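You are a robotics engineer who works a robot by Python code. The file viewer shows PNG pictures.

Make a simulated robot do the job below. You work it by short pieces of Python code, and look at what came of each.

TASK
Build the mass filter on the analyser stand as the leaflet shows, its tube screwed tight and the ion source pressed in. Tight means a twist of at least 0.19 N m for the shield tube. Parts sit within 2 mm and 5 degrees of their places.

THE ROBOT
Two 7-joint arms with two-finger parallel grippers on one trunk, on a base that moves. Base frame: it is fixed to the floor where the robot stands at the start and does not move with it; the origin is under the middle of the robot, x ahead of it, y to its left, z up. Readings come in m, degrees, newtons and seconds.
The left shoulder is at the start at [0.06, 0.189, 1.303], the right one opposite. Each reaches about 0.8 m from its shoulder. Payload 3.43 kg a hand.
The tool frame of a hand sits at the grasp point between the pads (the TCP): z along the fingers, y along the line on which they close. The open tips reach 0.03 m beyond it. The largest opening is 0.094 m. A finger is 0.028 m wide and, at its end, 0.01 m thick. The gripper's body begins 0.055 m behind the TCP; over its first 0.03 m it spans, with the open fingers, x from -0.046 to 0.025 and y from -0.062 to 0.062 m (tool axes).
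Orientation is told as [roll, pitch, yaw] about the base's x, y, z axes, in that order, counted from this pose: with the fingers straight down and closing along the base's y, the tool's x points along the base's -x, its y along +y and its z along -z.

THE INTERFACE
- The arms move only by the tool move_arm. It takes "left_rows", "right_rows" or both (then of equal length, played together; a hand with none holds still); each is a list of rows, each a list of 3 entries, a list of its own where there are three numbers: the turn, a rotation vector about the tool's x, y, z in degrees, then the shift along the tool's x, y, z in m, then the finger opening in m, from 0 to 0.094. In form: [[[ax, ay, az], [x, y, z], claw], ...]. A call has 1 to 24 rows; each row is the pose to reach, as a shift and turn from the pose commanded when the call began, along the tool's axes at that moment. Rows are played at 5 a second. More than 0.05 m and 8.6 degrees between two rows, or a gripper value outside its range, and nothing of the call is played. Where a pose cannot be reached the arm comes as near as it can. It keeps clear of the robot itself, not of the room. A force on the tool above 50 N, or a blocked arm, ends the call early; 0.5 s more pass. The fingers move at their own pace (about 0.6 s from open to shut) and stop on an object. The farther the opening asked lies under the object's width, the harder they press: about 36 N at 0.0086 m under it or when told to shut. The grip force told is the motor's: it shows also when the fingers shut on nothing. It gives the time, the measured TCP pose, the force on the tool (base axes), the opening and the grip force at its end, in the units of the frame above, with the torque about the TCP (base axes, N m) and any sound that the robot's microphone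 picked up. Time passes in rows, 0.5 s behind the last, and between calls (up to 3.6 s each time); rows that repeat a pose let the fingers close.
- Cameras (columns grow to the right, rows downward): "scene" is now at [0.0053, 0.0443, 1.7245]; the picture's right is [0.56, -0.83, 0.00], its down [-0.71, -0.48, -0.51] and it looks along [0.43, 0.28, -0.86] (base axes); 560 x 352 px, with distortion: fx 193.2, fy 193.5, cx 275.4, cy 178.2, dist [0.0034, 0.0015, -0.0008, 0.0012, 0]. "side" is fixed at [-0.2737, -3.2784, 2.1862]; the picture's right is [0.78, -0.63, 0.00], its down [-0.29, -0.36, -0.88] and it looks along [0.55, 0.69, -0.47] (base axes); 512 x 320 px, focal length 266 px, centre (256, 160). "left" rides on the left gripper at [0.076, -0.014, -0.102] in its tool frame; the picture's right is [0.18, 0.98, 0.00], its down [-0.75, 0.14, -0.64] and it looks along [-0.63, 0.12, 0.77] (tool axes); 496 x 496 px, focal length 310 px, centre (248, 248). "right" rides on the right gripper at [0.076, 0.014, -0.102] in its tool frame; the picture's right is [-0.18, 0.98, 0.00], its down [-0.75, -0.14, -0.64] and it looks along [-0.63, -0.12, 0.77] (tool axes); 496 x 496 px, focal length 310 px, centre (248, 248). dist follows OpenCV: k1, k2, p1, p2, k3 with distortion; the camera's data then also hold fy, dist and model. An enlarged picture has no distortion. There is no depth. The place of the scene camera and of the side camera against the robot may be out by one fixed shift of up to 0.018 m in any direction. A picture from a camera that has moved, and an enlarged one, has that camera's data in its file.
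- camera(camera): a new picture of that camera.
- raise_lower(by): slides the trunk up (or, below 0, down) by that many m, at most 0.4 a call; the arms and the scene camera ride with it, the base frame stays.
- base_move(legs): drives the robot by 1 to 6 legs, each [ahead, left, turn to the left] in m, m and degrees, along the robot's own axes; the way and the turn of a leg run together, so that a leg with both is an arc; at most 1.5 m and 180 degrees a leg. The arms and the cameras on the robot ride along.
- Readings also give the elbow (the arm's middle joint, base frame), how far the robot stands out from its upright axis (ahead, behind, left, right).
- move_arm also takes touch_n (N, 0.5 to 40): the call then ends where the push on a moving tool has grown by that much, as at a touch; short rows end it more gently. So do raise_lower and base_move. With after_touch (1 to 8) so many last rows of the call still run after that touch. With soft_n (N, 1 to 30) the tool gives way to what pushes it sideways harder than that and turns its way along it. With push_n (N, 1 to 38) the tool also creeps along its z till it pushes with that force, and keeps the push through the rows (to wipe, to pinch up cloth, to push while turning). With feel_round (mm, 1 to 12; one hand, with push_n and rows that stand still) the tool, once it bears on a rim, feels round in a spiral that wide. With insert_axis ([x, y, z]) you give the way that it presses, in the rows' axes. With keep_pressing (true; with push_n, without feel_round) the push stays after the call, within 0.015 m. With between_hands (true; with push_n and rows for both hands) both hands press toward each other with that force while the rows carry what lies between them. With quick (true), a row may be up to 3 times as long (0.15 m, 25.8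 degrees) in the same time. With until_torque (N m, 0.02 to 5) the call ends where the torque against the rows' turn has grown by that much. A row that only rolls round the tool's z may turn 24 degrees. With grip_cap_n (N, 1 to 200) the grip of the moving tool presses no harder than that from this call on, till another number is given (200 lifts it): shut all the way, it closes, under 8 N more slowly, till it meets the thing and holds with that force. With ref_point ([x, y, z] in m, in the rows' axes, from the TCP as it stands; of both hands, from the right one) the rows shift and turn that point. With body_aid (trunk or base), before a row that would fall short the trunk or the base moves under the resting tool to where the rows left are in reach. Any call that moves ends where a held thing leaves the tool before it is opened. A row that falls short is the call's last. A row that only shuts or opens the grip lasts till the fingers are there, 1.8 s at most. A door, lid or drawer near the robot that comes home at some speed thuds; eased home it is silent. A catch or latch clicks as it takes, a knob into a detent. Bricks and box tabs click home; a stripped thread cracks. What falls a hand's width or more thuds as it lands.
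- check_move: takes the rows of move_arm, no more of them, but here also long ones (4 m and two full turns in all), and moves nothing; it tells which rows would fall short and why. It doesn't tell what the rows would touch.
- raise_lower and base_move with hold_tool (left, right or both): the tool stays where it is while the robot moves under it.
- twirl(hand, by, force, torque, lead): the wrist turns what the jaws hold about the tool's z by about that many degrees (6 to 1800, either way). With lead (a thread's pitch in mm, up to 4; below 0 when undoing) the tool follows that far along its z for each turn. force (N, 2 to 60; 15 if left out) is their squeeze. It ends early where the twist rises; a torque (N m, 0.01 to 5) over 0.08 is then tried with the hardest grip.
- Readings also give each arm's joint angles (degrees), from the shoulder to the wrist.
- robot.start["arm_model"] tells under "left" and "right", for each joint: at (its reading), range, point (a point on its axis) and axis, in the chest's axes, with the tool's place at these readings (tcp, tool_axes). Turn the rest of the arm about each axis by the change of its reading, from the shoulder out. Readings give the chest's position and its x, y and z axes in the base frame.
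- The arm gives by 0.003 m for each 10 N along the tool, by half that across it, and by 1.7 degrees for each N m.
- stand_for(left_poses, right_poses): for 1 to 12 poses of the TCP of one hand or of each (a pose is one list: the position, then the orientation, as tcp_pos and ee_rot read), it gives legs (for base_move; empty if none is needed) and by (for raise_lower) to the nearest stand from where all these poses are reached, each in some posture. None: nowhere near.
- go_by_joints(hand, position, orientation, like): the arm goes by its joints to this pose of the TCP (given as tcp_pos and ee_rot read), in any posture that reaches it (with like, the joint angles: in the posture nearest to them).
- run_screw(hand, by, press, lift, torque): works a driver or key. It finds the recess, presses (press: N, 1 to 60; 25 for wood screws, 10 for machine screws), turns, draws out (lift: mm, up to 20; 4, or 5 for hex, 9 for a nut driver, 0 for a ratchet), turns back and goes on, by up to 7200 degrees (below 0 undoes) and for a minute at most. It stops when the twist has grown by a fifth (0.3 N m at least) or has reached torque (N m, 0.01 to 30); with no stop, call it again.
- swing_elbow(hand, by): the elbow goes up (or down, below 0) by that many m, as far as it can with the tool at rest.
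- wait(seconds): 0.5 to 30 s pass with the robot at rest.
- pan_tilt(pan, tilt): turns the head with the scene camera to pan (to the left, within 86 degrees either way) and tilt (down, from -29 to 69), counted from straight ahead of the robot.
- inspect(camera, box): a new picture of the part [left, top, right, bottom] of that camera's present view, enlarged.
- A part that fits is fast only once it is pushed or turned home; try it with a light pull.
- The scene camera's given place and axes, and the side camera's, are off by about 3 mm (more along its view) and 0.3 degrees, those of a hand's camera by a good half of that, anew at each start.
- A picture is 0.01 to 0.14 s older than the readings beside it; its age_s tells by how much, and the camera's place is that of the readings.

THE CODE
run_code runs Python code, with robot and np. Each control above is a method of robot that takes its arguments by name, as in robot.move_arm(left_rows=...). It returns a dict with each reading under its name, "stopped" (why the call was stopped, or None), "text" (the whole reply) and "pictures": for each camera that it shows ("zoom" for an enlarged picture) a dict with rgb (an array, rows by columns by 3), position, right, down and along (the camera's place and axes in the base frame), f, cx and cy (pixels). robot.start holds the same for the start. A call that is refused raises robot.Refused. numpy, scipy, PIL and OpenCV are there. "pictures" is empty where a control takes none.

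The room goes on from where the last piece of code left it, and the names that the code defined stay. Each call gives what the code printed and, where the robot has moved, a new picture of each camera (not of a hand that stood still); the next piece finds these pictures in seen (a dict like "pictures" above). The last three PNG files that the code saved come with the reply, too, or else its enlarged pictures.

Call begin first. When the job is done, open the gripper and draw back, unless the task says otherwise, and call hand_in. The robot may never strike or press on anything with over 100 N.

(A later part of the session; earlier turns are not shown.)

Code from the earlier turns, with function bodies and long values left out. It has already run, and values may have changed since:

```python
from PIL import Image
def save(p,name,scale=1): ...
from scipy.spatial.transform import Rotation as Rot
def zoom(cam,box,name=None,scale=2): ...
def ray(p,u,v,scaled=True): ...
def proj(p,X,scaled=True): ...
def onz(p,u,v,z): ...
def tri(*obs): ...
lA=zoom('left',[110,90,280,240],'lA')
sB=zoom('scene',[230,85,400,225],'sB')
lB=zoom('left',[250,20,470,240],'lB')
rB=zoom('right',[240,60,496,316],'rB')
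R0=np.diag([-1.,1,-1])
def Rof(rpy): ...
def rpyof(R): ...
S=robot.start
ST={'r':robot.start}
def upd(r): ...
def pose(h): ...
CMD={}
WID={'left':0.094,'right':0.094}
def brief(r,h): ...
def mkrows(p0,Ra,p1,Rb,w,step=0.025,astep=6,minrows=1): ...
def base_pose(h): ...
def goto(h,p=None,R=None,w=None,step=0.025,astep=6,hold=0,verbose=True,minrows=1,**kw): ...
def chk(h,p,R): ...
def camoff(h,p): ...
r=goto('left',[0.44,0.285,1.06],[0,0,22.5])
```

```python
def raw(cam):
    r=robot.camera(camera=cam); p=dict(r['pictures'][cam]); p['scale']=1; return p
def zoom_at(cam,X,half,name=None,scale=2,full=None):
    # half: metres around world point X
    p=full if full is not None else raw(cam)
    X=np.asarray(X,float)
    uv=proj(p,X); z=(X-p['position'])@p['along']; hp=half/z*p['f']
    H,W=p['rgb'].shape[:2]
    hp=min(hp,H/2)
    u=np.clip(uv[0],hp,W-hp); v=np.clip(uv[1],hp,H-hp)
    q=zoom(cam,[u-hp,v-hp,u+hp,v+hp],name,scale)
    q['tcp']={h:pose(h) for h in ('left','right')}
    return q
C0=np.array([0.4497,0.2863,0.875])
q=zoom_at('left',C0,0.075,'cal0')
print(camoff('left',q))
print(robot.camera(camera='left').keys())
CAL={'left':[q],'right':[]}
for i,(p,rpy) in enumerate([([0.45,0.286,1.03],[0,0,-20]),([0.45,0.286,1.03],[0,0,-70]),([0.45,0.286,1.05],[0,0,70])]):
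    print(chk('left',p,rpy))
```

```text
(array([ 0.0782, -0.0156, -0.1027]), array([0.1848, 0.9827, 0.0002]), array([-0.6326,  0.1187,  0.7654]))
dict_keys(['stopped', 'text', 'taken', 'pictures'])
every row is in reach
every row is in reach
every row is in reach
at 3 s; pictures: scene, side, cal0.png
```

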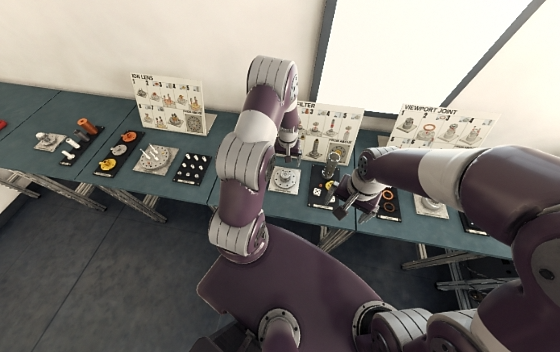

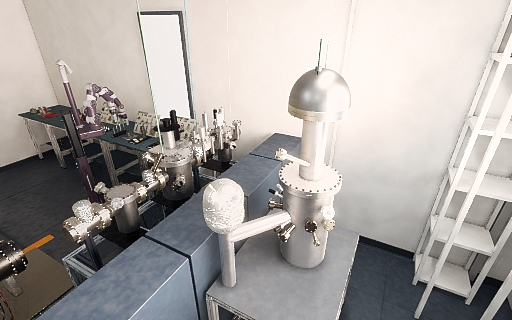

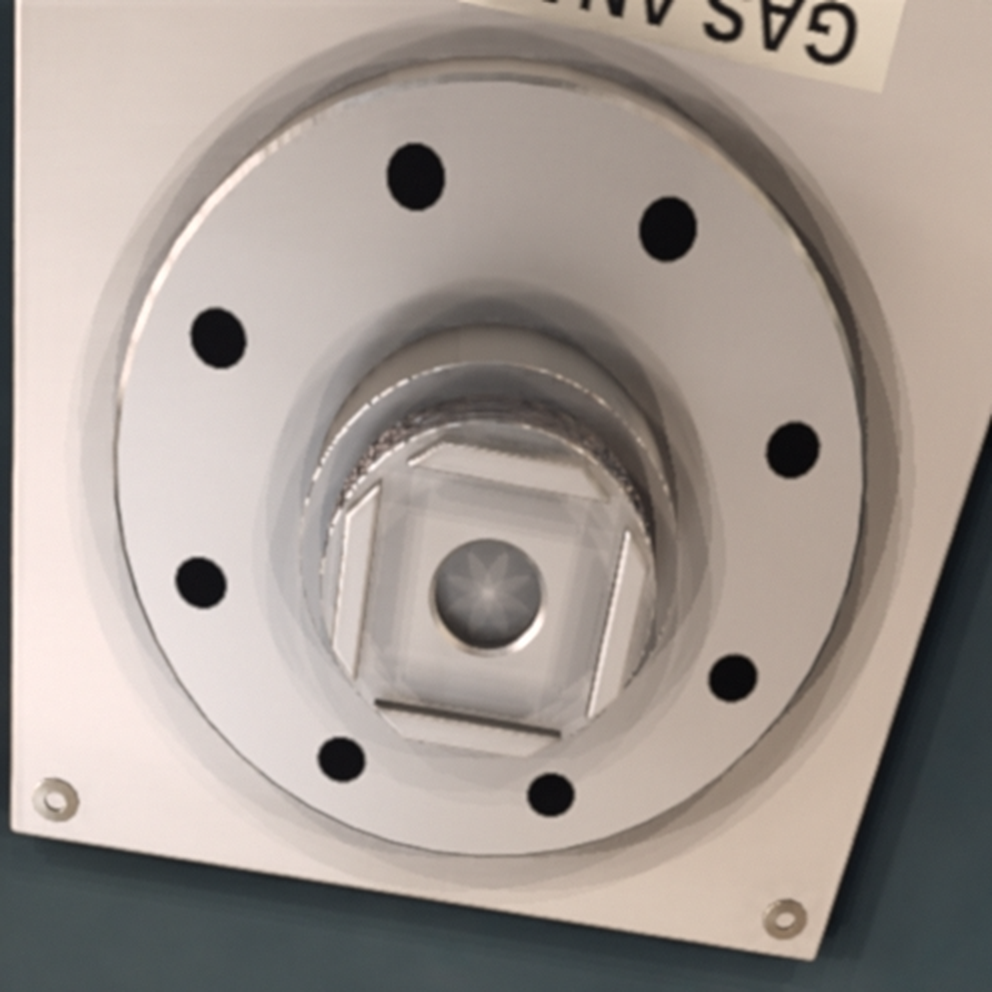

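```python
views=[([0.45,0.286,1.03],[0,0,-20]),([0.45,0.286,1.03],[0,0,-70]),([0.45,0.286,1.0],[0,0,-40]),([0.45,0.286,1.0],[0,0,22.5]),([0.45,0.286,1.04],[0,0,70]),([0.45,0.286,1.04],[0,0,110]),([0.42,0.275,1.04],[0,-15,22.5]),([0.47,0.295,1.04],[0,15,22.5]),([0.45,0.286,1.10],[0,0,22.5]),([0.45,0.286,1.03],[0,0,22.5])]
for i,(p,rpy) in enumerate(views):
    r=goto('left',p,rpy,hold=1)
    if r['stopped']: break
    q=zoom_at('left',C0,0.075,'cal%d'%(i+1)); CAL['left'].append(q)
    print('   ',*camoff('left',q))
def sheet(ps,name,n=4,sz=330):
    rows=int(np.ceil(len(ps)/n)); im=Image.new('RGB',(n*sz,rows*sz))
    for i,p in enumerate(ps):
        a=p['rgb'] if isinstance(p,dict) else p
        im.paste(Image.fromarray(a).resize((sz,int(sz*a.shape[0]/a.shape[1])),Image.LANCZOS),((i%n)*sz,(i//n)*sz))
    im.save(name)
import os,glob
def only(*keep):
    pass
sheet(CAL['left'],'sheet.png')
```

```text
t=4.8 left p=[0.4494, 0.2834, 1.0319] rot=[0.0, 0.1, -19.7] F=[0.7, -0.3, -0.1] T=[0.01, 0.02, 0.02] w=0.0941 g=0.0 stop=None
    [ 0.0757 -0.0156 -0.1027] [0.1826 0.9832 0.0011] [-0.6315  0.1164  0.7666]
t=7.2 left p=[0.4486, 0.2853, 1.0318] rot=[0.1, 0.0, -70.1] F=[-0.4, 0.2, -0.2] T=[0.0, -0.02, -0.02] w=0.0941 g=0.1 stop=None
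    [ 0.0742 -0.014  -0.1024] [ 0.1863  0.9825 -0.0001] [-0.6297  0.1194  0.7676]
t=8.7 left p=[0.4482, 0.285, 1.0008] rot=[0.0, 0.1, -39.7] F=[0.1, -0.3, 0.7] T=[0.01, -0.01, 0.01] w=0.0941 g=0.1 stop=None
    [ 0.0762 -0.0155 -0.1027] [ 0.1832  0.9831 -0.0013] [-0.6335  0.119   0.7646]
t=11.2 left p=[0.4491, 0.2846, 1.0008] rot=[-0.1, 0.1, 22.7] F=[-0.4, -0.6, -0.4] T=[-0.01, 0.01, -0.01] w=0.0941 g=0.1 stop=None
    [ 0.0765 -0.0149 -0.1037] [ 0.185   0.9827 -0.0032] [-0.6287  0.1208  0.7682]
t=13.4 left p=[0.4502, 0.2835, 1.0397] rot=[0.1, 0.1, 70.0] F=[0.7, -0.7, -0.4] T=[0.02, 0.0, -0.01] w=0.0941 g=0.1 stop=None
    [ 0.0768 -0.0129 -0.1044] [0.1845 0.9829 0.0022] [-0.6316  0.1169  0.7664]
t=15.2 left p=[0.4496, 0.2829, 1.0404] rot=[0.1, 0.1, 110.1] F=[-0.7, 0.0, -0.2] T=[0.01, -0.01, -0.03] w=0.0941 g=0.1 stop=None
    [ 0.0756 -0.0132 -0.1033] [ 0.1824  0.9832 -0.0026] [-0.6321  0.1192  0.7657]
t=19.0 left p=[0.4193, 0.2751, 1.0412] rot=[-0.1, -14.8, 22.6] F=[-0.7, 0.6, 0.0] T=[-0.01, 0.0, 0.01] w=0.0941 g=0.0 stop=None
    [ 0.0783 -0.0149 -0.1026] [ 0.1869  0.9825 -0.0015] [-0.6311  0.1212  0.7661]
t=21.0 left p=[0.4682, 0.2926, 1.0403] rot=[0.3, 15.1, 22.7] F=[0.3, -0.1, -0.5] T=[0.02, -0.01, -0.03] w=0.0941 g=0.1 stop=None
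    [ 0.076  -0.0134 -0.1031] [0.1845 0.9829 0.0013] [-0.6297  0.1172  0.768 ]
t=22.3 left p=[0.4501, 0.2856, 1.0997] rot=[-0.1, 0.1, 22.6] F=[-0.5, 0.7, 0.4] T=[0.01, 0.03, -0.03] w=0.0941 g=0.1 stop=None
    [ 0.0774 -0.0156 -0.1026] [0.1859 0.9826 0.0006] [-0.6306  0.1188  0.7669]
t=23.3 left p=[0.4488, 0.2846, 1.0291] rot=[-0.1, 0.1, 22.6] F=[0.3, 0.6, 0.4] T=[0.02, 0.02, -0.01] w=0.0941 g=0.1 stop=None
    [ 0.0768 -0.0152 -0.1029] [0.1853 0.9828 0.0006] [-0.6292  0.118   0.7682]
at 23 s; pictures: scene, left, side, cal9.png, cal10.png, sheet.png
```

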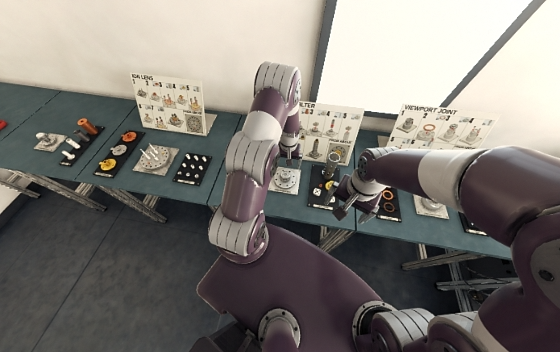

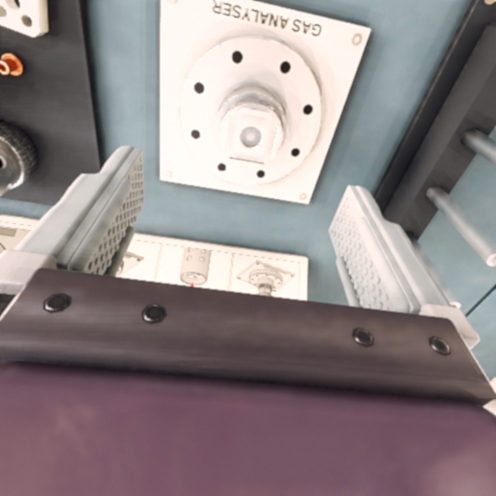

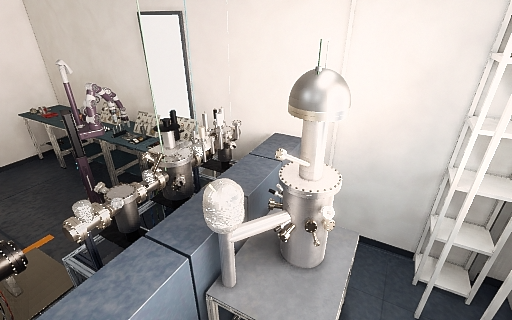

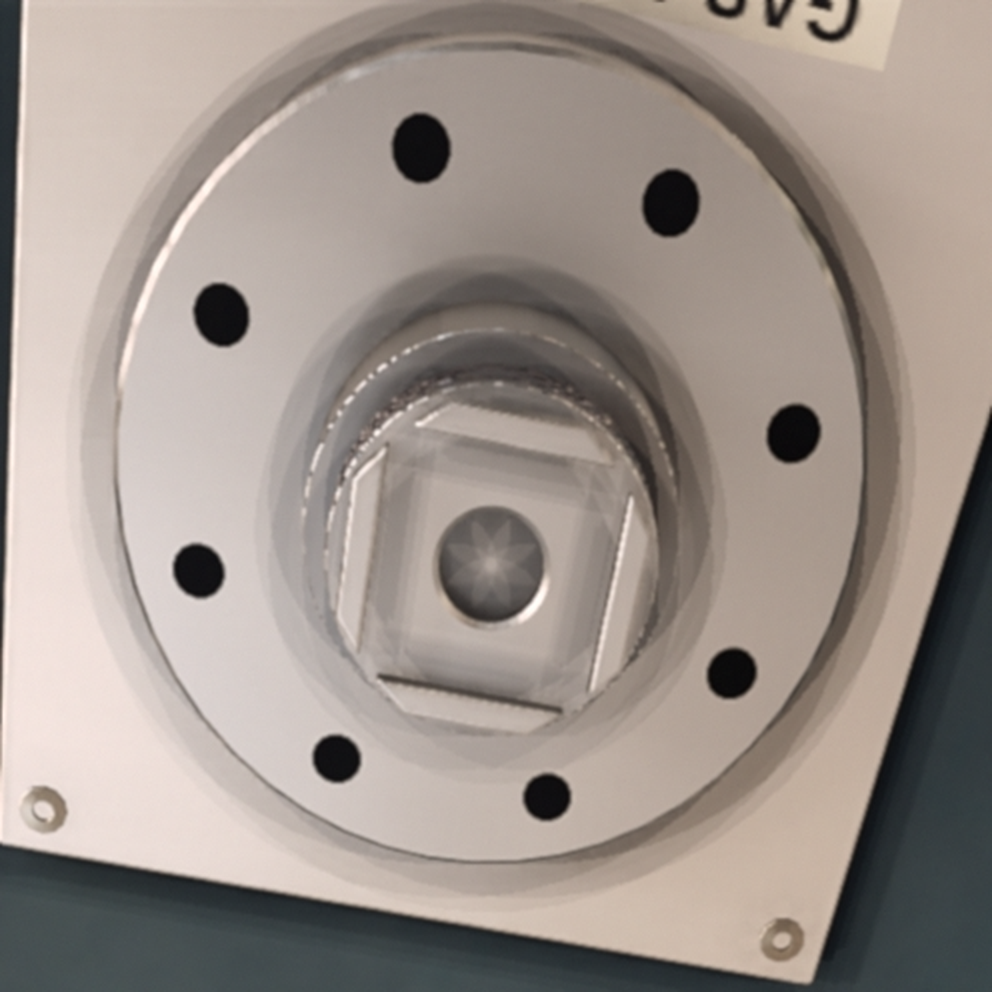

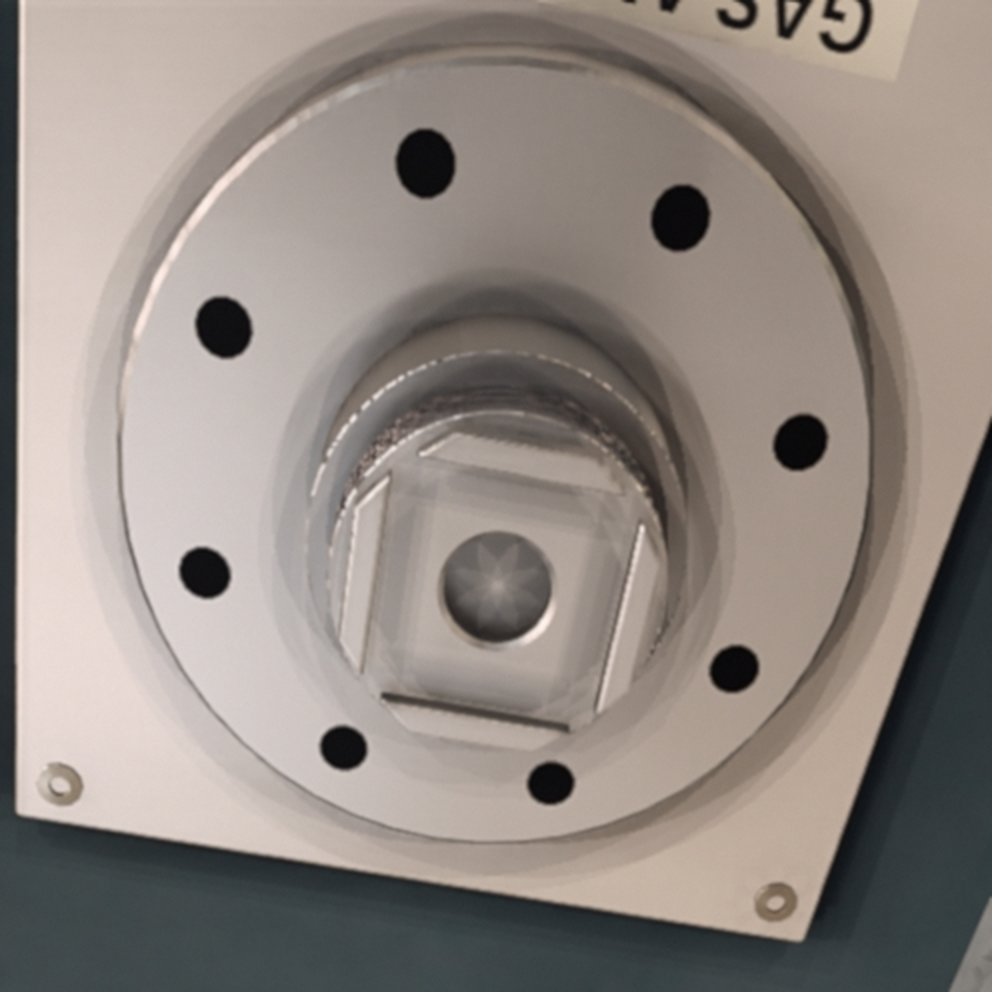

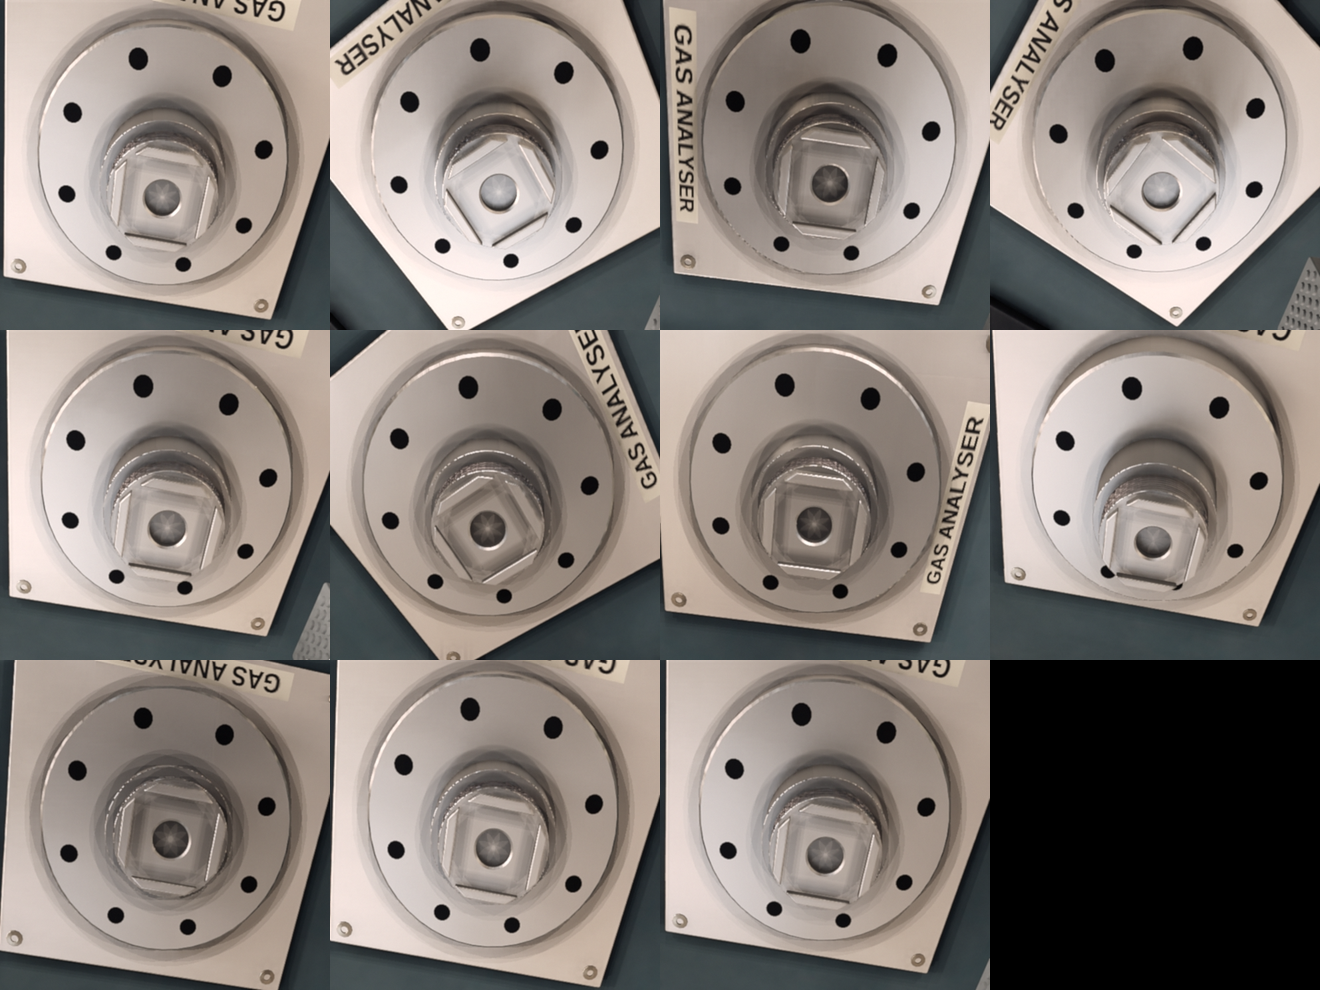

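```python
from scipy.optimize import least_squares
from scipy import ndimage as ndi
RING=dict(c=np.array([0.4497,0.2863,0.877]),r=0.046,ph=np.radians(0.5))
def ringpts(c,r,ph):
    a=ph+np.arange(8)*np.pi/4
    return np.stack([c[0]+r*np.cos(a),c[1]+r*np.sin(a),np.full(8,c[2])],1)
def darkblobs(q,thr=55,rad=0.0033):
    g=q['rgb'].astype(float).mean(2)
    lab,n=ndi.label(g<thr); out=[]
    for i,sl in enumerate(ndi.find_objects(lab)):
        m=lab[sl]==i+1; A=m.sum()
        if A<25 or A>8000: continue
        if sl[0].start<3 or sl[1].start<3 or sl[0].stop>g.shape[0]-3 or sl[1].stop>g.shape[1]-3: continue
        yy,xx=np.nonzero(m); C=np.cov(np.stack([xx,yy])); e=np.linalg.eigvalsh(C)
        fill=A/(4*np.pi*np.sqrt(max(e[0]*e[1],1e-9)))
        if fill<0.985 or e[0]/e[1]<0.15: continue
        M=ndi.binary_dilation(lab==i+1,iterations=3); ring=ndi.binary_dilation(M,iterations=2)&~M
        bg=np.median(g[ring]); fg=np.median(g[lab==i+1])
        if bg-fg<30: continue
        w=np.clip((bg-g)/(bg-fg)*2-0.5,0,1)*M
        cy,cx=ndi.center_of_mass(w)
        out.append((cx+0.5,cy+0.5,w.sum()))
    return np.array(out).reshape(-1,3)
def matchring(q,tol=0.008):
    b=darkblobs(q); P=ringpts(**RING); uv=proj(q,P,False); obs=[]
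    if len(b)==0: return obs
    for k in range(8):
        z=(P[k]-q['position'])@q['along']
        d=np.linalg.norm(b[:,:2]-uv[k],axis=1)*z/q['f']; j=d.argmin()
        dv=P[k]-q['position']; dv/=np.linalg.norm(dv)
        Aexp=np.pi*(0.0033*q['f']/z)**2*abs(dv[2])/(dv@q['along'])
        if d[j]<tol and 0.75<b[j,2]/Aexp<1.4: obs.append((k,b[j,0],b[j,1],b[j,2]/Aexp))
    return obs
for q in CAL['left']:
    q['obs']=matchring(q); print(len(q['obs']),np.round([o[3] for o in q['obs']],2))
def camR(q): 
    M=np.stack([q['right'],q['down'],q['along']],1); return Rot.from_matrix(M).as_matrix()
def projRt(q,Rc,pc,X):
    d=(X-pc)@Rc; return np.stack([d[...,0]/d[...,2]*q['f']+q['cx'],d[...,1]/d[...,2]*q.get('fy',q['f'])+q['cy']],-1)
def fit(hand,mode):
    Q=CAL[hand]
    t,R=Q[0]['tcp'][hand]; Rc0=R.T@camR(Q[0]); pc0=R.T@(Q[0]['position']-t)
    def cam(q,x):
        dR=Rot.from_rotvec(x[5:8]).as_matrix()
        if mode=='cam': Rc=camR(q); return Rc@dR,q['position']+Rc@x[8:11]
        t,R=q['tcp'][hand]; return R@Rc0@dR,t+R@(pc0+x[8:11])
    def res(x):
        P=ringpts(x[:3],x[3],x[4]); o=[]
        for q in Q:
            Rc,pc=cam(q,x)
            for k,u,v,_ in q['obs']:
                z=(P[k]-pc)@Rc[:,2]
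                o+=list((projRt(q,Rc,pc,P[k])-[u,v])*z/q['f']*1000)
        return np.array(o+list(x[8:11]*100)+list(x[5:8]*50))
    x0=np.r_[RING['c'],RING['r'],RING['ph'],np.zeros(6)]
    s=least_squares(res,x0,x_scale=1e-3); print(mode,s.x,'rms mm',np.sqrt(np.mean(s.fun**2)),np.degrees(s.x[4:8]))
    if mode!='cam': print('cam in tool',pc0+s.x[8:11])
    return s
s1=fit('left','cam'); s2=fit('left','tcp')
```

```text
5 [1.37 1.38 1.37 1.4  1.38]
4 [1.36 1.38 1.4  1.37]
0 []
3 [1.38 1.4  1.38]
5 [1.37 1.36 1.38 1.4  1.37]
4 [1.39 1.38 1.38 1.38]
1 [1.4]
4 [1.36 1.38 1.38 1.37]
2 [1.4  1.39]
4 [1.38 1.39 1.39 1.4 ]
4 [1.37 1.39 1.39 1.39]
cam [ 0.4505  0.2894  0.8769  0.0449  0.0041  0.0012  0.0153  0.0081 -0.0027 -0.0015  0.0058] rms mm 0.5477990963762092 [0.2352 0.0679 0.8742 0.4643]
tcp [ 0.4523  0.2905  0.8808  0.0451  0.0046  0.012   0.0022  0.0024 -0.0072  0.0032 -0.0009] rms mm 0.453337560793411 [0.2662 0.6853 0.1269 0.1357]
cam in tool [ 0.0709 -0.0124 -0.1036]
at 23 s; pictures: none, as the robot has not moved
```

```python
def matchring(q,tol=0.010):
    b=darkblobs(q); P=ringpts(**RING); uv=proj(q,P,False); obs=[]
    if len(b)==0: return obs
    for k in range(8):
        z=(P[k]-q['position'])@q['along']
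        d=np.linalg.norm(b[:,:2]-uv[k],axis=1)*z/q['f']; j=d.argmin()
        dv=P[k]-q['position']; dv/=np.linalg.norm(dv)
        Aexp=np.pi*(0.0039*q['f']/z)**2*abs(dv[2])/(dv@q['along'])
        if d[j]<tol and 0.88<b[j,2]/Aexp<1.15: obs.append((k,b[j,0],b[j,1],b[j,2]/Aexp))
    return obs
for q in CAL['left']:
    q['obs']=matchring(q); print(len(q['obs']),np.round([o[3] for o in q['obs']],2))
s1=fit('left','cam'); s2=fit('left','tcp')
def pnp(q,P,obs,Rc=None,pc=None):
    Rc=camR(q) if Rc is None else Rc; pc=q['position'] if pc is None else pc
    def res(x):
        R=Rot.from_rotvec(x[:3]).as_matrix()@Rc
        return np.concatenate([projRt(q,R,pc+x[3:],P[o[0]])-[o[1],o[2]] for o in obs])
    s=least_squares(res,np.zeros(6),x_scale=1e-3)
    return Rot.from_rotvec(s.x[:3]).as_matrix()@Rc,pc+s.x[3:],np.sqrt(np.mean(s.fun**2))
P=ringpts(s2.x[:3],s2.x[3],s2.x[4])
for q in CAL['left']:
    Rc,pc,e=pnp(q,P,q['obs']); t,R=q['tcp']['left']
    print('rms %.3f'%e,'vs cam',camR(q).T@(pc-q['position'])*1000,Rot.from_matrix(camR(q).T@Rc).as_rotvec(degrees=True),' in tool',R.T@(pc-t)*1000)
```

```text
8 [0.98 0.99 0.98 1.   1.01 1.01 1.   0.99]
8 [0.97 0.99 1.   1.02 1.03 1.02 1.   0.98]
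8 [1.02 1.04 1.06 1.07 1.06 1.04 1.03 1.02]
8 [0.99 1.   1.03 1.04 1.05 1.03 1.02 0.99]
8 [0.98 0.98 0.99 1.   1.01 1.02 1.01 0.98]
8 [0.99 0.99 0.99 0.99 1.01 1.02 1.01 1.01]
8 [1.02 1.01 1.   1.01 1.   1.02 1.03 1.03]
6 [0.97 0.99 1.01 1.01 0.99 0.98]
8 [1.   1.   1.01 1.02 1.02 1.02 1.02 1.01]
8 [0.99 1.   1.   1.01 1.02 1.03 1.02 1.  ]
8 [0.98 0.99 0.99 1.   1.02 1.02 1.01 1.  ]
cam [ 0.4509  0.2893  0.877   0.0452 -0.0073 -0.0019  0.0062  0.0177 -0.0018 -0.0014  0.0039] rms mm 0.5651966353453614 [-0.4195 -0.1076  0.3568  1.0137]
tcp [ 0.4521  0.2904  0.8814  0.0447  0.0034  0.0119  0.0011  0.0028 -0.0078  0.0036  0.0009] rms mm 0.46020309598420556 [0.1965 0.6818 0.0619 0.1628]
cam in tool [ 0.0704 -0.0119 -0.1017]
rms 0.027 vs cam [2.1565 2.1001 5.4608] [0.2159 0.0869 0.1579]  in tool [ 73.5217 -12.4908 -99.8447]
rms 0.022 vs cam [3.0981 1.0263 3.6366] [0.019  0.0398 0.1646]  in tool [  73.244   -11.9725 -100.5359]
rms 0.032 vs cam [1.7902 0.7701 3.4522] [0.0872 0.091  0.167 ]  in tool [  71.7421  -11.7444 -100.2686]
rms 0.025 vs cam [1.9315 2.7241 3.3069] [0.1732 0.1684 0.1048]  in tool [  72.3964  -12.8598 -101.897 ]
rms 0.034 vs cam [1.0888 3.1575 4.0755] [0.069  0.0188 0.1896]  in tool [  71.7176  -12.8773 -102.635 ]
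rms 0.031 vs cam [0.1932 0.7534 5.1244] [0.0206 0.1686 0.17  ]  in tool [  73.0544  -12.0244 -100.945 ]
rms 0.044 vs cam [-0.5981  1.1284  4.0805] [0.1042 0.08   0.1003]  in tool [  72.0411  -13.1703 -100.8914]
rms 0.018 vs cam [1.1468 2.7408 5.8882] [ 0.0541 -0.1046  0.1897]  in tool [ 72.6878 -12.6304 -99.8196]
rms 0.013 vs cam [0.4454 1.7376 4.5945] [0.1014 0.1461 0.1485]  in tool [  71.8322  -12.1792 -100.728 ]
rms 0.024 vs cam [1.9813 2.4255 6.3465] [0.0645 0.0785 0.2483]  in tool [ 71.9661 -12.5276 -99.326 ]
rms 0.036 vs cam [1.4678 2.6005 4.8636] [0.0258 0.1022 0.197 ]  in tool [  72.0772  -12.7877 -100.8672]
at 23 s; pictures: none, as the robot has not moved
```

```python
def handeye(hand,Q,fixring=None,verbose=True):
    Pn=ringpts(np.zeros(3),0.045,0.0); data=[]
    Pw=ringpts(**RING)
    for q in Q:
        if len(q['obs'])<6: continue
        Rz=Rot.from_euler('z',RING['ph']).as_matrix(); k=0.045/RING['r']
        Rc,pc,e=pnp(q,Pn,q['obs'],Rz.T@camR(q),Rz.T@(q['position']-RING['c'])*k)
        data.append((q,Rc,pc))
    t,R=Q[0]['tcp'][hand]; Rc0=R.T@camR(Q[0]); 
    sg=1 if hand=='right' else -1
    pc0=np.array([0.076,0.014*sg,-0.102])
    def res(x):
        c=x[:3];s=x[3]/0.045;Rw=Rot.from_rotvec([0,0,x[4]]).as_matrix()
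        Rh=Rc0@Rot.from_rotvec(x[5:8]).as_matrix(); ph=pc0+x[8:11]; o=[]
        for q,Rc,pc in data:
            Rcw=Rw@Rc; pcw=c+Rw@pc*s
            Rt=Rcw@Rh.T; pt=pcw-Rt@ph
            t,R=q['tcp'][hand]
            o+=list((pt-t)/0.0005)+list(Rot.from_matrix(Rt@R.T).as_rotvec(degrees=True)/0.1)
        o+=list(x[8:11]/0.003)
        if fixring is not None: o+=[(x[3]-fixring)/1e-5]
        return np.array(o)
    x0=np.r_[RING['c'],RING['r'],RING['ph'],np.zeros(6)]
    s=least_squares(res,x0,x_scale=1e-3); cov=np.linalg.inv(s.jac.T@s.jac)
    x=s.x; Rh=Rc0@Rot.from_rotvec(x[5:8]).as_matrix(); ph=pc0+x[8:11]
    if verbose:
        print('ring',x[:4]*1000,np.degrees(x[4]),'cam in tool',ph*1000,'sd',np.sqrt(np.diag(cov))*1000)
        print(Rh.T)
        print(s.fun[:6*len(data)].reshape(-1,6)*[.5,.5,.5,.1,.1,.1])
    return x,Rh,ph
x,Rh,ph=handeye('left',CAL['left'])
```

```text
ring [452.058  290.602  879.7838  45.8505] 0.09285063108449798 cam in tool [  74.4569  -12.6117 -105.8678] sd [0.2181 0.2203 1.3365 0.2482 4.4032 0.5262 2.8528 3.3994 0.4679 0.4055 1.5363]
[[ 0.1816  0.9834 -0.0032]
 [-0.7552  0.1374 -0.6409]
 [-0.6298  0.1188  0.7676]]
[[-1.2934 -0.4282 -0.2936 -0.0296 -0.004   0.0203]
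 [-0.5918  0.2876 -0.2347 -0.1191 -0.0574 -0.1442]
 [ 0.8342 -0.2528 -0.722   0.0703  0.0419  0.1019]
 [-0.0878 -0.2963  0.3638  0.0284 -0.1285  0.0197]
 [ 0.5239 -0.034   0.833   0.0472  0.1744 -0.0378]
 [-0.5669 -0.2206  0.4079  0.0762 -0.0839  0.0446]
 [ 0.3307  0.7926  0.3407  0.0147  0.1139 -0.0799]
 [-0.0377 -0.115  -0.6126 -0.0204 -0.1043 -0.0219]
 [ 0.1149  0.3015 -0.1195 -0.0719  0.0986  0.0577]
 [ 0.4623  0.1822  0.2116  0.0021  0.0025  0.0078]
 [ 0.3115 -0.2169 -0.1745 -0.0553  0.0574  0.024 ]]
at 23 s; pictures: none, as the robot has not moved
```

```python
RING=dict(c=np.array([0.4521,0.2906,0.879]),r=0.04605,ph=np.radians(0.1))
CS=np.array([0.4521,0.2906,0.91])
def tilted(yaw,pitch=0,roll=0):
    return Rot.from_euler('z',yaw,degrees=True).as_matrix()@Rot.from_euler('xy',[roll,pitch],degrees=True).as_matrix()@R0
vs=[(22.5,-30,0),(22.5,30,0),(22.5,35,0),(22.5,15,-25),(22.5,15,25),(22.5,-10,25),(22.5,-10,-25),(22.5,0,0)]
for i,(y,pt,rl) in enumerate(vs):
    R=tilted(y,pt,rl); d=0.15
    p=CS-R[:,2]*d
    print(p,chk('left',p,R))
```

```text
[0.3828 0.2619 1.0399] left hand would fall short: row 2 (row 2: joint 2, 3 at its end (1 is at the shoulder); short by 0.014 m and 6.0 degrees; another posture of the arm reaches the last pose; with body_aid the robot looks for a place from which the rows are in reach)
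[0.5214 0.3193 1.0399] left hand would fall short: row 2 (row 2: joint 6 at its end (1 is at the shoulder); short by 0.037 m and 15.0 degrees; no clear posture reaches the last pose from here; it does with the base 0.2 m ahead and 0.0 to the left; it does with the tool turned by [25.0, -13.0, -11.0] degrees about the base axes; with body_aid the robot looks for a place from which the rows are in reach)
[0.5316 0.3235 1.0329] left hand would fall short: row 2, 3 (row 2: joint 6 at its end (1 is at the shoulder); short by 0.019 m and 7.0 degrees; no clear posture reaches the last pose from here; it does with the base 0.3 m ahead and 0.0 to the left; it does with the tool turned by [24.0, -13.0, -12.0] degrees about the base axes; with body_aid the robot looks for a place from which the rows are in reach)
[0.4603 0.3626 1.0413] left hand would fall short: row 2 (row 2: joint 6 at its end (1 is at the shoulder); short by 0.008 m and 3.0 degrees; another posture of the arm reaches the last pose; with body_aid the robot looks for a place from which the rows are in reach)
[0.5089 0.2455 1.0413] left hand would fall short: row 2 (row 2: joint 6 at its end (1 is at the shoulder); short by 0.02 m and 8.0 degrees; another posture of the arm reaches the last pose; with body_aid the robot looks for a place from which the rows are in reach)
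[0.4545 0.223  1.0439] every row is in reach
[0.406  0.3401 1.0439] every row is in reach
[0.4521 0.2906 1.06  ] every row is in reach
at 23 s; pictures: scene, side
```

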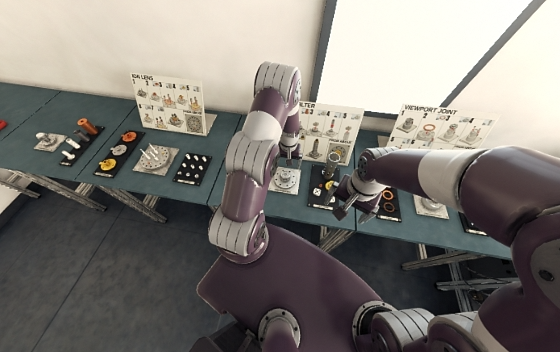

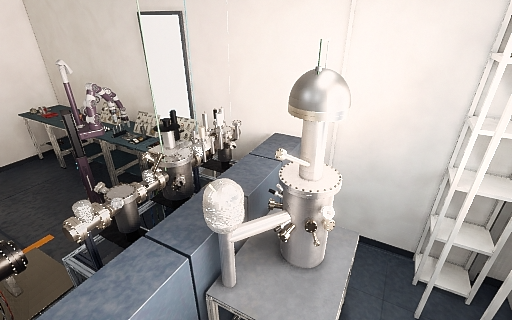

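```python
vs=[(22.5,-10,25),(22.5,-20,0),(22.5,-10,-25),(22.5,-3,-25),(22.5,12,0),(22.5,-3,25),(22.5,0,0)]
for i,(y,pt,rl) in enumerate(vs):
    R=tilted(y,pt,rl); d=0.16
    p=CS-R[:,2]*d
    c=chk('left',p,R)
    if 'every row' not in c: print('skip',c[:90]); continue
    r=goto('left',p,R,hold=1)
    if r['stopped']: break
    q=zoom_at('left',RING['c'],0.075); q['obs']=matchring(q); CAL['left'].append(q); print(len(q['obs']))
x,Rh,ph=handeye('left',CAL['left'])
x,Rh,ph=handeye('left',CAL['left'],fixring=0.04605)
```

```text
t=25.1 left p=[0.4524, 0.2172, 1.0543] rot=[25.1, -10.1, 22.6] F=[-0.3, 0.2, -0.5] T=[0.0, 0.03, -0.06] w=0.0941 g=0.1 stop=None
6
t=26.8 left p=[0.4, 0.267, 1.0616] rot=[0.0, -19.9, 22.5] F=[0.2, 0.5, 0.5] T=[0.02, -0.02, -0.01] w=0.0941 g=0.1 stop=None
6
t=28.5 left p=[0.4017, 0.3416, 1.0544] rot=[-25.0, -9.8, 22.5] F=[-0.3, -0.1, -0.4] T=[0.04, 0.01, 0.0] w=0.0941 g=0.1 stop=None
6
t=29.5 left p=[0.4167, 0.3486, 1.0551] rot=[-25.0, -2.8, 22.6] F=[-0.4, 0.7, 0.3] T=[0.0, 0.02, -0.02] w=0.0941 g=0.0 stop=None
7
skip left hand would fall short: row 2 (row 2: joint 5 at its end (1 is at the shoulder); short
skip left hand would fall short: row 2, 3, 4 (row 2: joint 5 at its end (1 is at the shoulder);
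skip left hand would fall short: row 2 (row 2: joint 5 at its end (1 is at the shoulder); short
ring [451.999  290.4992 876.3016  46.1034] 0.21169403348744675 cam in tool [  74.7852  -12.781  -103.7888] sd [0.2106 0.2064 0.5733 0.207  1.7121 0.4545 1.209  1.3079 0.3906 0.2619 1.1818]
[[ 0.1835  0.983  -0.0028]
 [-0.755   0.1391 -0.6408]
 [-0.6295  0.1197  0.7677]]
[[-1.4611 -0.6118 -0.1051 -0.0081  0.0005  0.0282]
 [-0.7023  0.1554 -0.2064 -0.1002 -0.0685 -0.1364]
 [ 0.7468 -0.3509 -0.6969  0.0742  0.0205  0.1097]
 [-0.2015 -0.4164  0.2239  0.0427 -0.1451  0.0275]
 [ 0.4303 -0.1964  0.6958  0.0682  0.179  -0.0299]
 [-0.6335 -0.4193  0.4827  0.0871 -0.0649  0.0525]
 [ 0.3056  0.6071  0.419   0.0106  0.1353 -0.072 ]
 [-0.9242 -0.6549 -0.6379  0.0268 -0.0892 -0.0048]
 [ 0.7493  0.4818 -0.1248 -0.0783  0.0923  0.0638]
 [ 0.3633  0.0306  0.6164  0.0234  0.0069  0.0157]
 [ 0.2099 -0.3766 -0.1612 -0.0341  0.0618  0.0318]
 [ 0.5018  1.1606  0.1407  0.0368 -0.0068  0.0318]
 [ 0.7572  0.1138 -0.6577 -0.0352 -0.0047 -0.0159]
 [-0.6555  0.5183 -0.2853 -0.0678 -0.034  -0.0563]
 [ 0.5139 -0.0414  0.2969 -0.1317 -0.0619 -0.0776]]
ring [451.9907 290.4932 876.3482  46.0501] 0.21145303999225487 cam in tool [  74.701   -12.7656 -103.5188] sd [0.2081 0.2051 0.544  0.01   1.712  0.4545 1.209  1.3079 0.2141 0.2549 0.5466]
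[[ 0.1835  0.983  -0.0028]
 [-0.755   0.1391 -0.6408]
 [-0.6295  0.1197  0.7677]]
[[-1.4515 -0.6098 -0.1217 -0.0081  0.0004  0.0282]
 [-0.7047  0.1566 -0.1893 -0.1002 -0.0686 -0.1364]
 [ 0.7419 -0.353  -0.6791  0.0741  0.0205  0.1097]
 [-0.2039 -0.4175  0.2765  0.0427 -0.1451  0.0275]
 [ 0.4276 -0.1946  0.7478  0.0682  0.179  -0.0299]
 [-0.6378 -0.4148  0.49    0.0872 -0.0649  0.0525]
 [ 0.2997  0.6117  0.4256  0.0106  0.1353 -0.072 ]
 [-0.9273 -0.6562 -0.6355  0.0268 -0.0892 -0.0048]
 [ 0.7601  0.4879 -0.1233 -0.0782  0.0923  0.0637]
 [ 0.3591  0.0312  0.5542  0.0234  0.0069  0.0157]
 [ 0.2076 -0.3743 -0.1409 -0.0341  0.0617  0.0318]
 [ 0.4968  1.1706  0.1155  0.0369 -0.0069  0.0318]
 [ 0.7629  0.1162 -0.6826 -0.0353 -0.0047 -0.0159]
 [-0.6482  0.5034 -0.3097 -0.0679 -0.0339 -0.0563]
 [ 0.5177 -0.0574  0.2725 -0.1318 -0.0619 -0.0776]]
at 29 s; pictures: scene, left, side, 072_zoom.png, 076_zoom.png, 080_zoom.png
```

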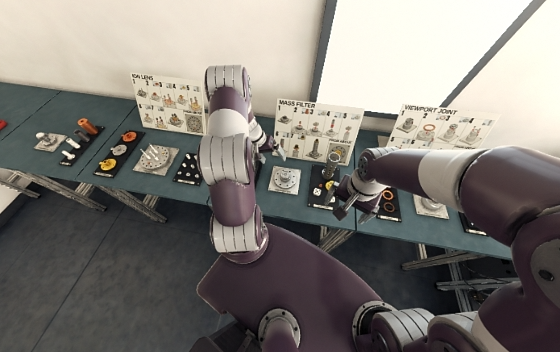

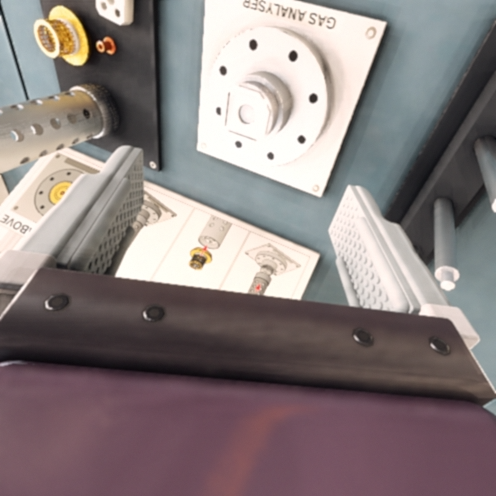

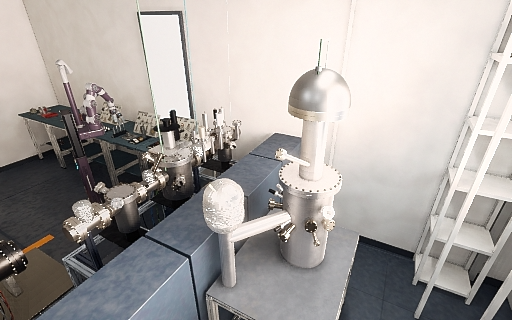

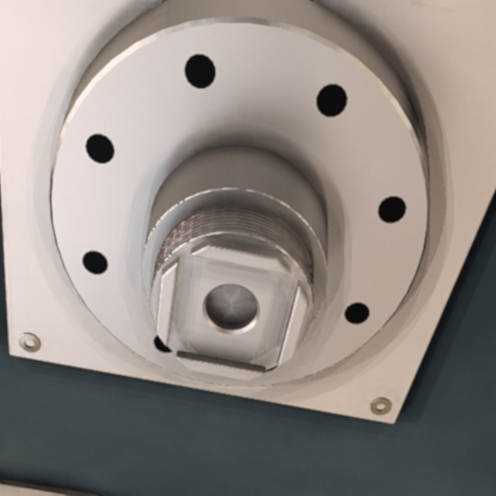

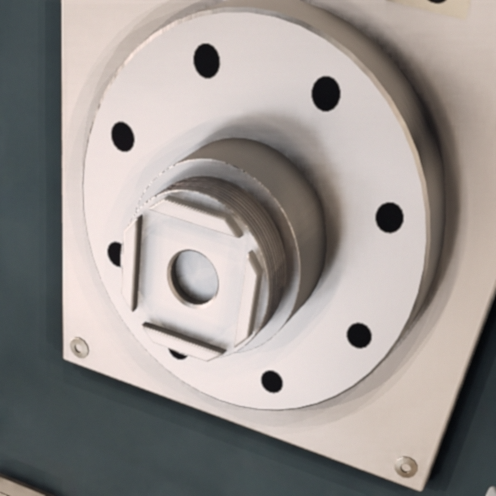

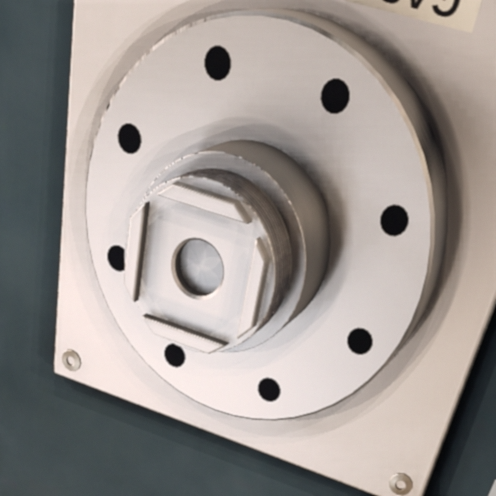

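```python
RING=dict(c=x[:3].copy(),r=0.04605,ph=x[4])
HE={'left':(Rh,ph)}
print(ST['r']['text'])
print(chk('left',[0.43,0.29,1.08],[0,0,22.5]))
print(chk('left',[0.40,0.3416,1.06],[-25,-10,22.5]))
```

```text
clock: 29.5
left_tcp_pos: [0.4167, 0.3486, 1.0551]
left_ee_rot: [-25.0, -2.8, 22.6]
left_force: [-0.4, 0.7, 0.3]
left_torque: [0.0, 0.02, -0.02]
left_width: 0.0941
left_grip_force: 0.0
left_joint angles: [36.8, 34.2, 30.2, 90.7, -135.9, -37.3, 126.6]
left_elbow: [0.2568, 0.3345, 1.4706]
right_tcp_pos: [0.2862, -0.0024, 1.22]
right_ee_rot: [-0.1, 0.0, 0.0]
right_force: [-0.2, 0.0, 0.3]
right_torque: [0.01, -0.01, 0.03]
right_width: 0.0942
right_grip_force: 0.1
right_joint angles: [-39.4, 5.2, 9.2, 124.5, 0.0, 41.1, 39.4]
right_elbow: [0.1285, -0.1335, 1.6084]
left joints allow a turn about the tool's z of: [310.0, -50.0]
trunk travel left (down, up): [-0.876, 0.114]
robot x, y, heading: [0.0022, 0.0004, 0.0]
stands out: [0.454, 0.23, 0.478, 0.28]
chest position: [0.0006, 0.0012, 1.3034]
chest axes: [[1.0, 0.0, -0.0007], [0.0, 1.0, -0.0011], [0.0007, 0.0011, 1.0]]
head pan, tilt: [33.8, 59.1]
left hand would fall short: row 2 (row 2: joint 5 at its end (1 is at the shoulder); short by 0.015 m and 6.0 degrees; another posture of the arm reaches the last pose; with body_aid the robot looks for a place from which the rows are in reach)
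every row is in reach
at 29 s; pictures: scene, side
```

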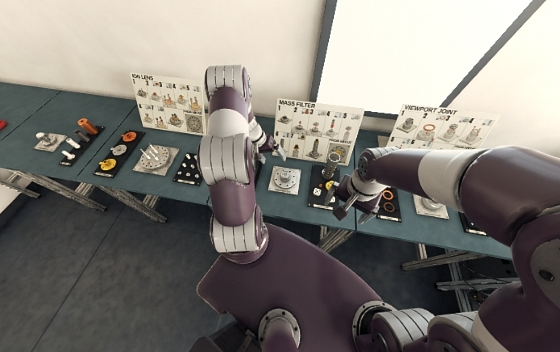

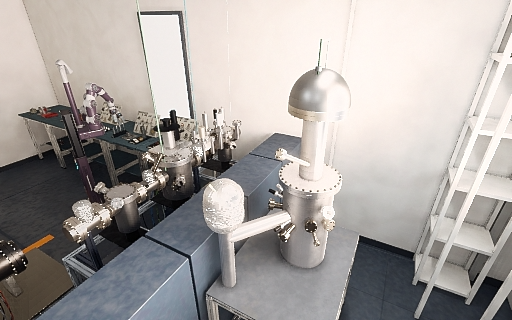

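```python
print(chk('left',[0.39,0.34,1.13],tilted(22.5,-3,-25)))
r=goto('left',[0.39,0.34,1.13])
r=upd(robot.go_by_joints(hand='left',position=[0.38,0.36,1.14],orientation=[0,0,22.5],like=[27,20,20,110,0,25,-5])); CMD.pop('left',None)
print(brief(r,'left'),r['left_joint angles'])
```

```text
every row is in reach
t=30.8 left p=[0.3905, 0.3376, 1.13] rot=[-25.1, -2.9, 22.6] F=[-0.1, -0.7, 0.1] T=[0.01, 0.01, 0.04] w=0.0941 g=0.0 stop=None
t=34.0 left p=[0.3806, 0.3603, 1.1391] rot=[0.1, 0.1, 22.4] F=[-0.8, -0.1, -0.9] T=[-0.02, -0.02, -0.06] w=0.0941 g=0.1 stop=None [28.0, 22.8, 16.8, 108.4, -0.2, 32.0, -5.6]
at 34 s; pictures: scene, left, side
```

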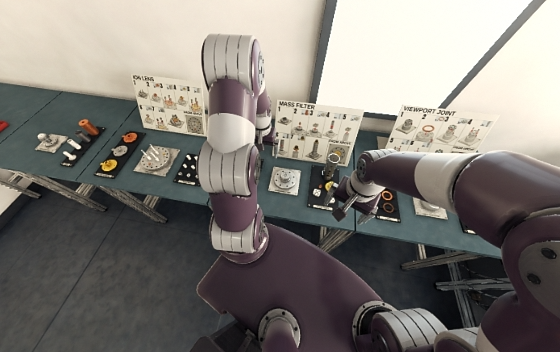

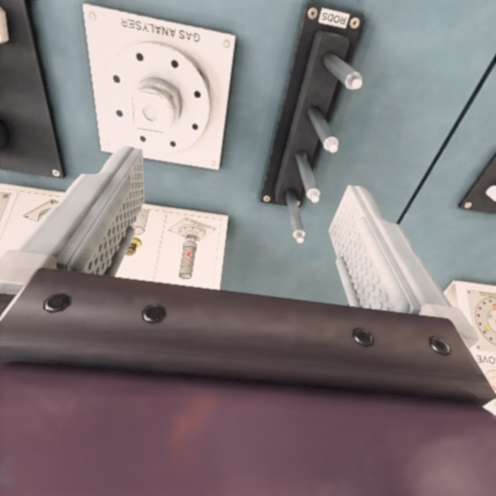

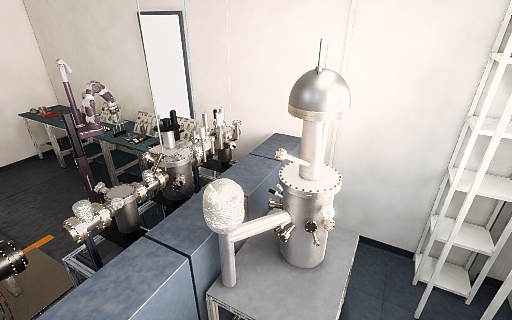

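```python
def setcam(q,Rc,pc):
    q['orig']=q.get('orig',{k:q[k] for k in ('position','right','down','along')})
    q['position']=np.array(pc); q['right'],q['down'],q['along']=Rc[:,0].copy(),Rc[:,1].copy(),Rc[:,2].copy()
def pnp_prior(q,P,obs,Rc,pc,sp=0.0007,sr=0.12,spx=0.06):
    def res(x):
        R=Rot.from_rotvec(x[:3]).as_matrix()@Rc
        return np.concatenate([(projRt(q,R,pc+x[3:],P[o[0]])-[o[1],o[2]])/spx for o in obs]+[np.degrees(x[:3])/sr,x[3:]/sp])
    s=least_squares(res,np.zeros(6),x_scale=1e-3)
    return Rot.from_rotvec(s.x[:3]).as_matrix()@Rc,pc+s.x[3:],np.sqrt(np.mean((s.fun[:-6]*spx)**2))
for q in CAL['left']:
    t,R=q['tcp']['left']
    Rc,pc,e=pnp_prior(q,ringpts(**RING),q['obs'],R@HE['left'][0],t+R@HE['left'][1]); setcam(q,Rc,pc)
LOC={}
def box_for(full,X,half):
    X=np.asarray(X,float); uv=proj(full,X); z=(X-full['position'])@full['along']; hp=half/z*full['f']
    H,W=full['rgb'].shape[:2]; hp=min(hp,H/2)
    u=np.clip(uv[0],hp,W-hp); v=np.clip(uv[1],hp,H-hp)
    return [u-hp,v-hp,u+hp,v+hp]
def locate(h,verbose=True):
    key=ST['r']['clock']
    if h in LOC and LOC[h]['key']==key: return LOC[h]
    full=raw(h); t,R=pose(h)
    if h in HE: Rc,pc=R@HE[h][0],t+R@HE[h][1]
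    else: Rc,pc=camR(full),full['position']
    setcam(full,Rc,pc); n=0;e=0
    uv=proj(full,ringpts(**RING)); z=(RING['c']-pc)@Rc[:,2]
    if z>0.05 and ((uv>0)&(uv<496)).all(1).sum()>=4:
        q=zoom(h,box_for(full,RING['c'],0.07)); setcam(q,Rc,pc); obs=matchring(q,0.004 if h in HE else 0.01); n=len(obs)
        if n>=3:
            kw={} if h in HE else dict(sp=0.004,sr=0.4)
            Rc2,pc2,e=pnp_prior(q,ringpts(**RING),obs,Rc,pc,**kw)
            while e>0.12 and len(obs)>4:
                er=[np.linalg.norm(projRt(q,Rc2,pc2,ringpts(**RING)[o[0]])-[o[1],o[2]]) for o in obs]
                obs.pop(int(np.argmax(er))); n=len(obs)
                Rc2,pc2,e=pnp_prior(q,ringpts(**RING),obs,Rc,pc,**kw)
            Rc,pc=Rc2,pc2
            q['obs']=obs; q['tcp']={h:(t,R)}; LOC['last_'+h]=q
    setcam(full,Rc,pc)
    L=dict(key=key,full=full,Rc=Rc,pc=pc,n=n)
    if h in HE:
        L['R']=Rc@HE[h][0].T; L['t']=pc-L['R']@HE[h][1]
        if verbose: print(f' loc {h}: n={n} e={e:.3f} tcp={L["t"]*1000} rpy={rpyof(L["R"])} (read {t*1000})')
    elif verbose: print(f' loc {h}: n={n} e={e:.3f}')
    LOC[h]=L; return L
def look(h,X,half,name=None,scale=2):
    L=locate(h); q=zoom(h,box_for(L['full'],X,half),name,scale); setcam(q,L['Rc'],L['pc'])
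    q['t']=L.get('t'); q['R']=L.get('R'); return q
YB=22.7
Rb=Rot.from_euler('z',YB,degrees=True).as_matrix()
def B(u,v,z): 
    p=Rb@np.array([u,v,0.])+RING['c']; p[2]=z; return p
def toB(p):
    o=(np.asarray(p)-RING['c'])@Rb; o[...,2]=np.asarray(p)[...,2]; return o
rod1=look('left',[0.385,0.45,0.93],0.13,'rod1')
```

```text
loc left: n=8 e=0.023 tcp=[ 380.3896  360.6579 1140.1513] rpy=[ 0.0632  0.0411 22.216 ] (read [ 380.6  360.3 1139.1])
at 34 s; pictures: rod1.png
```

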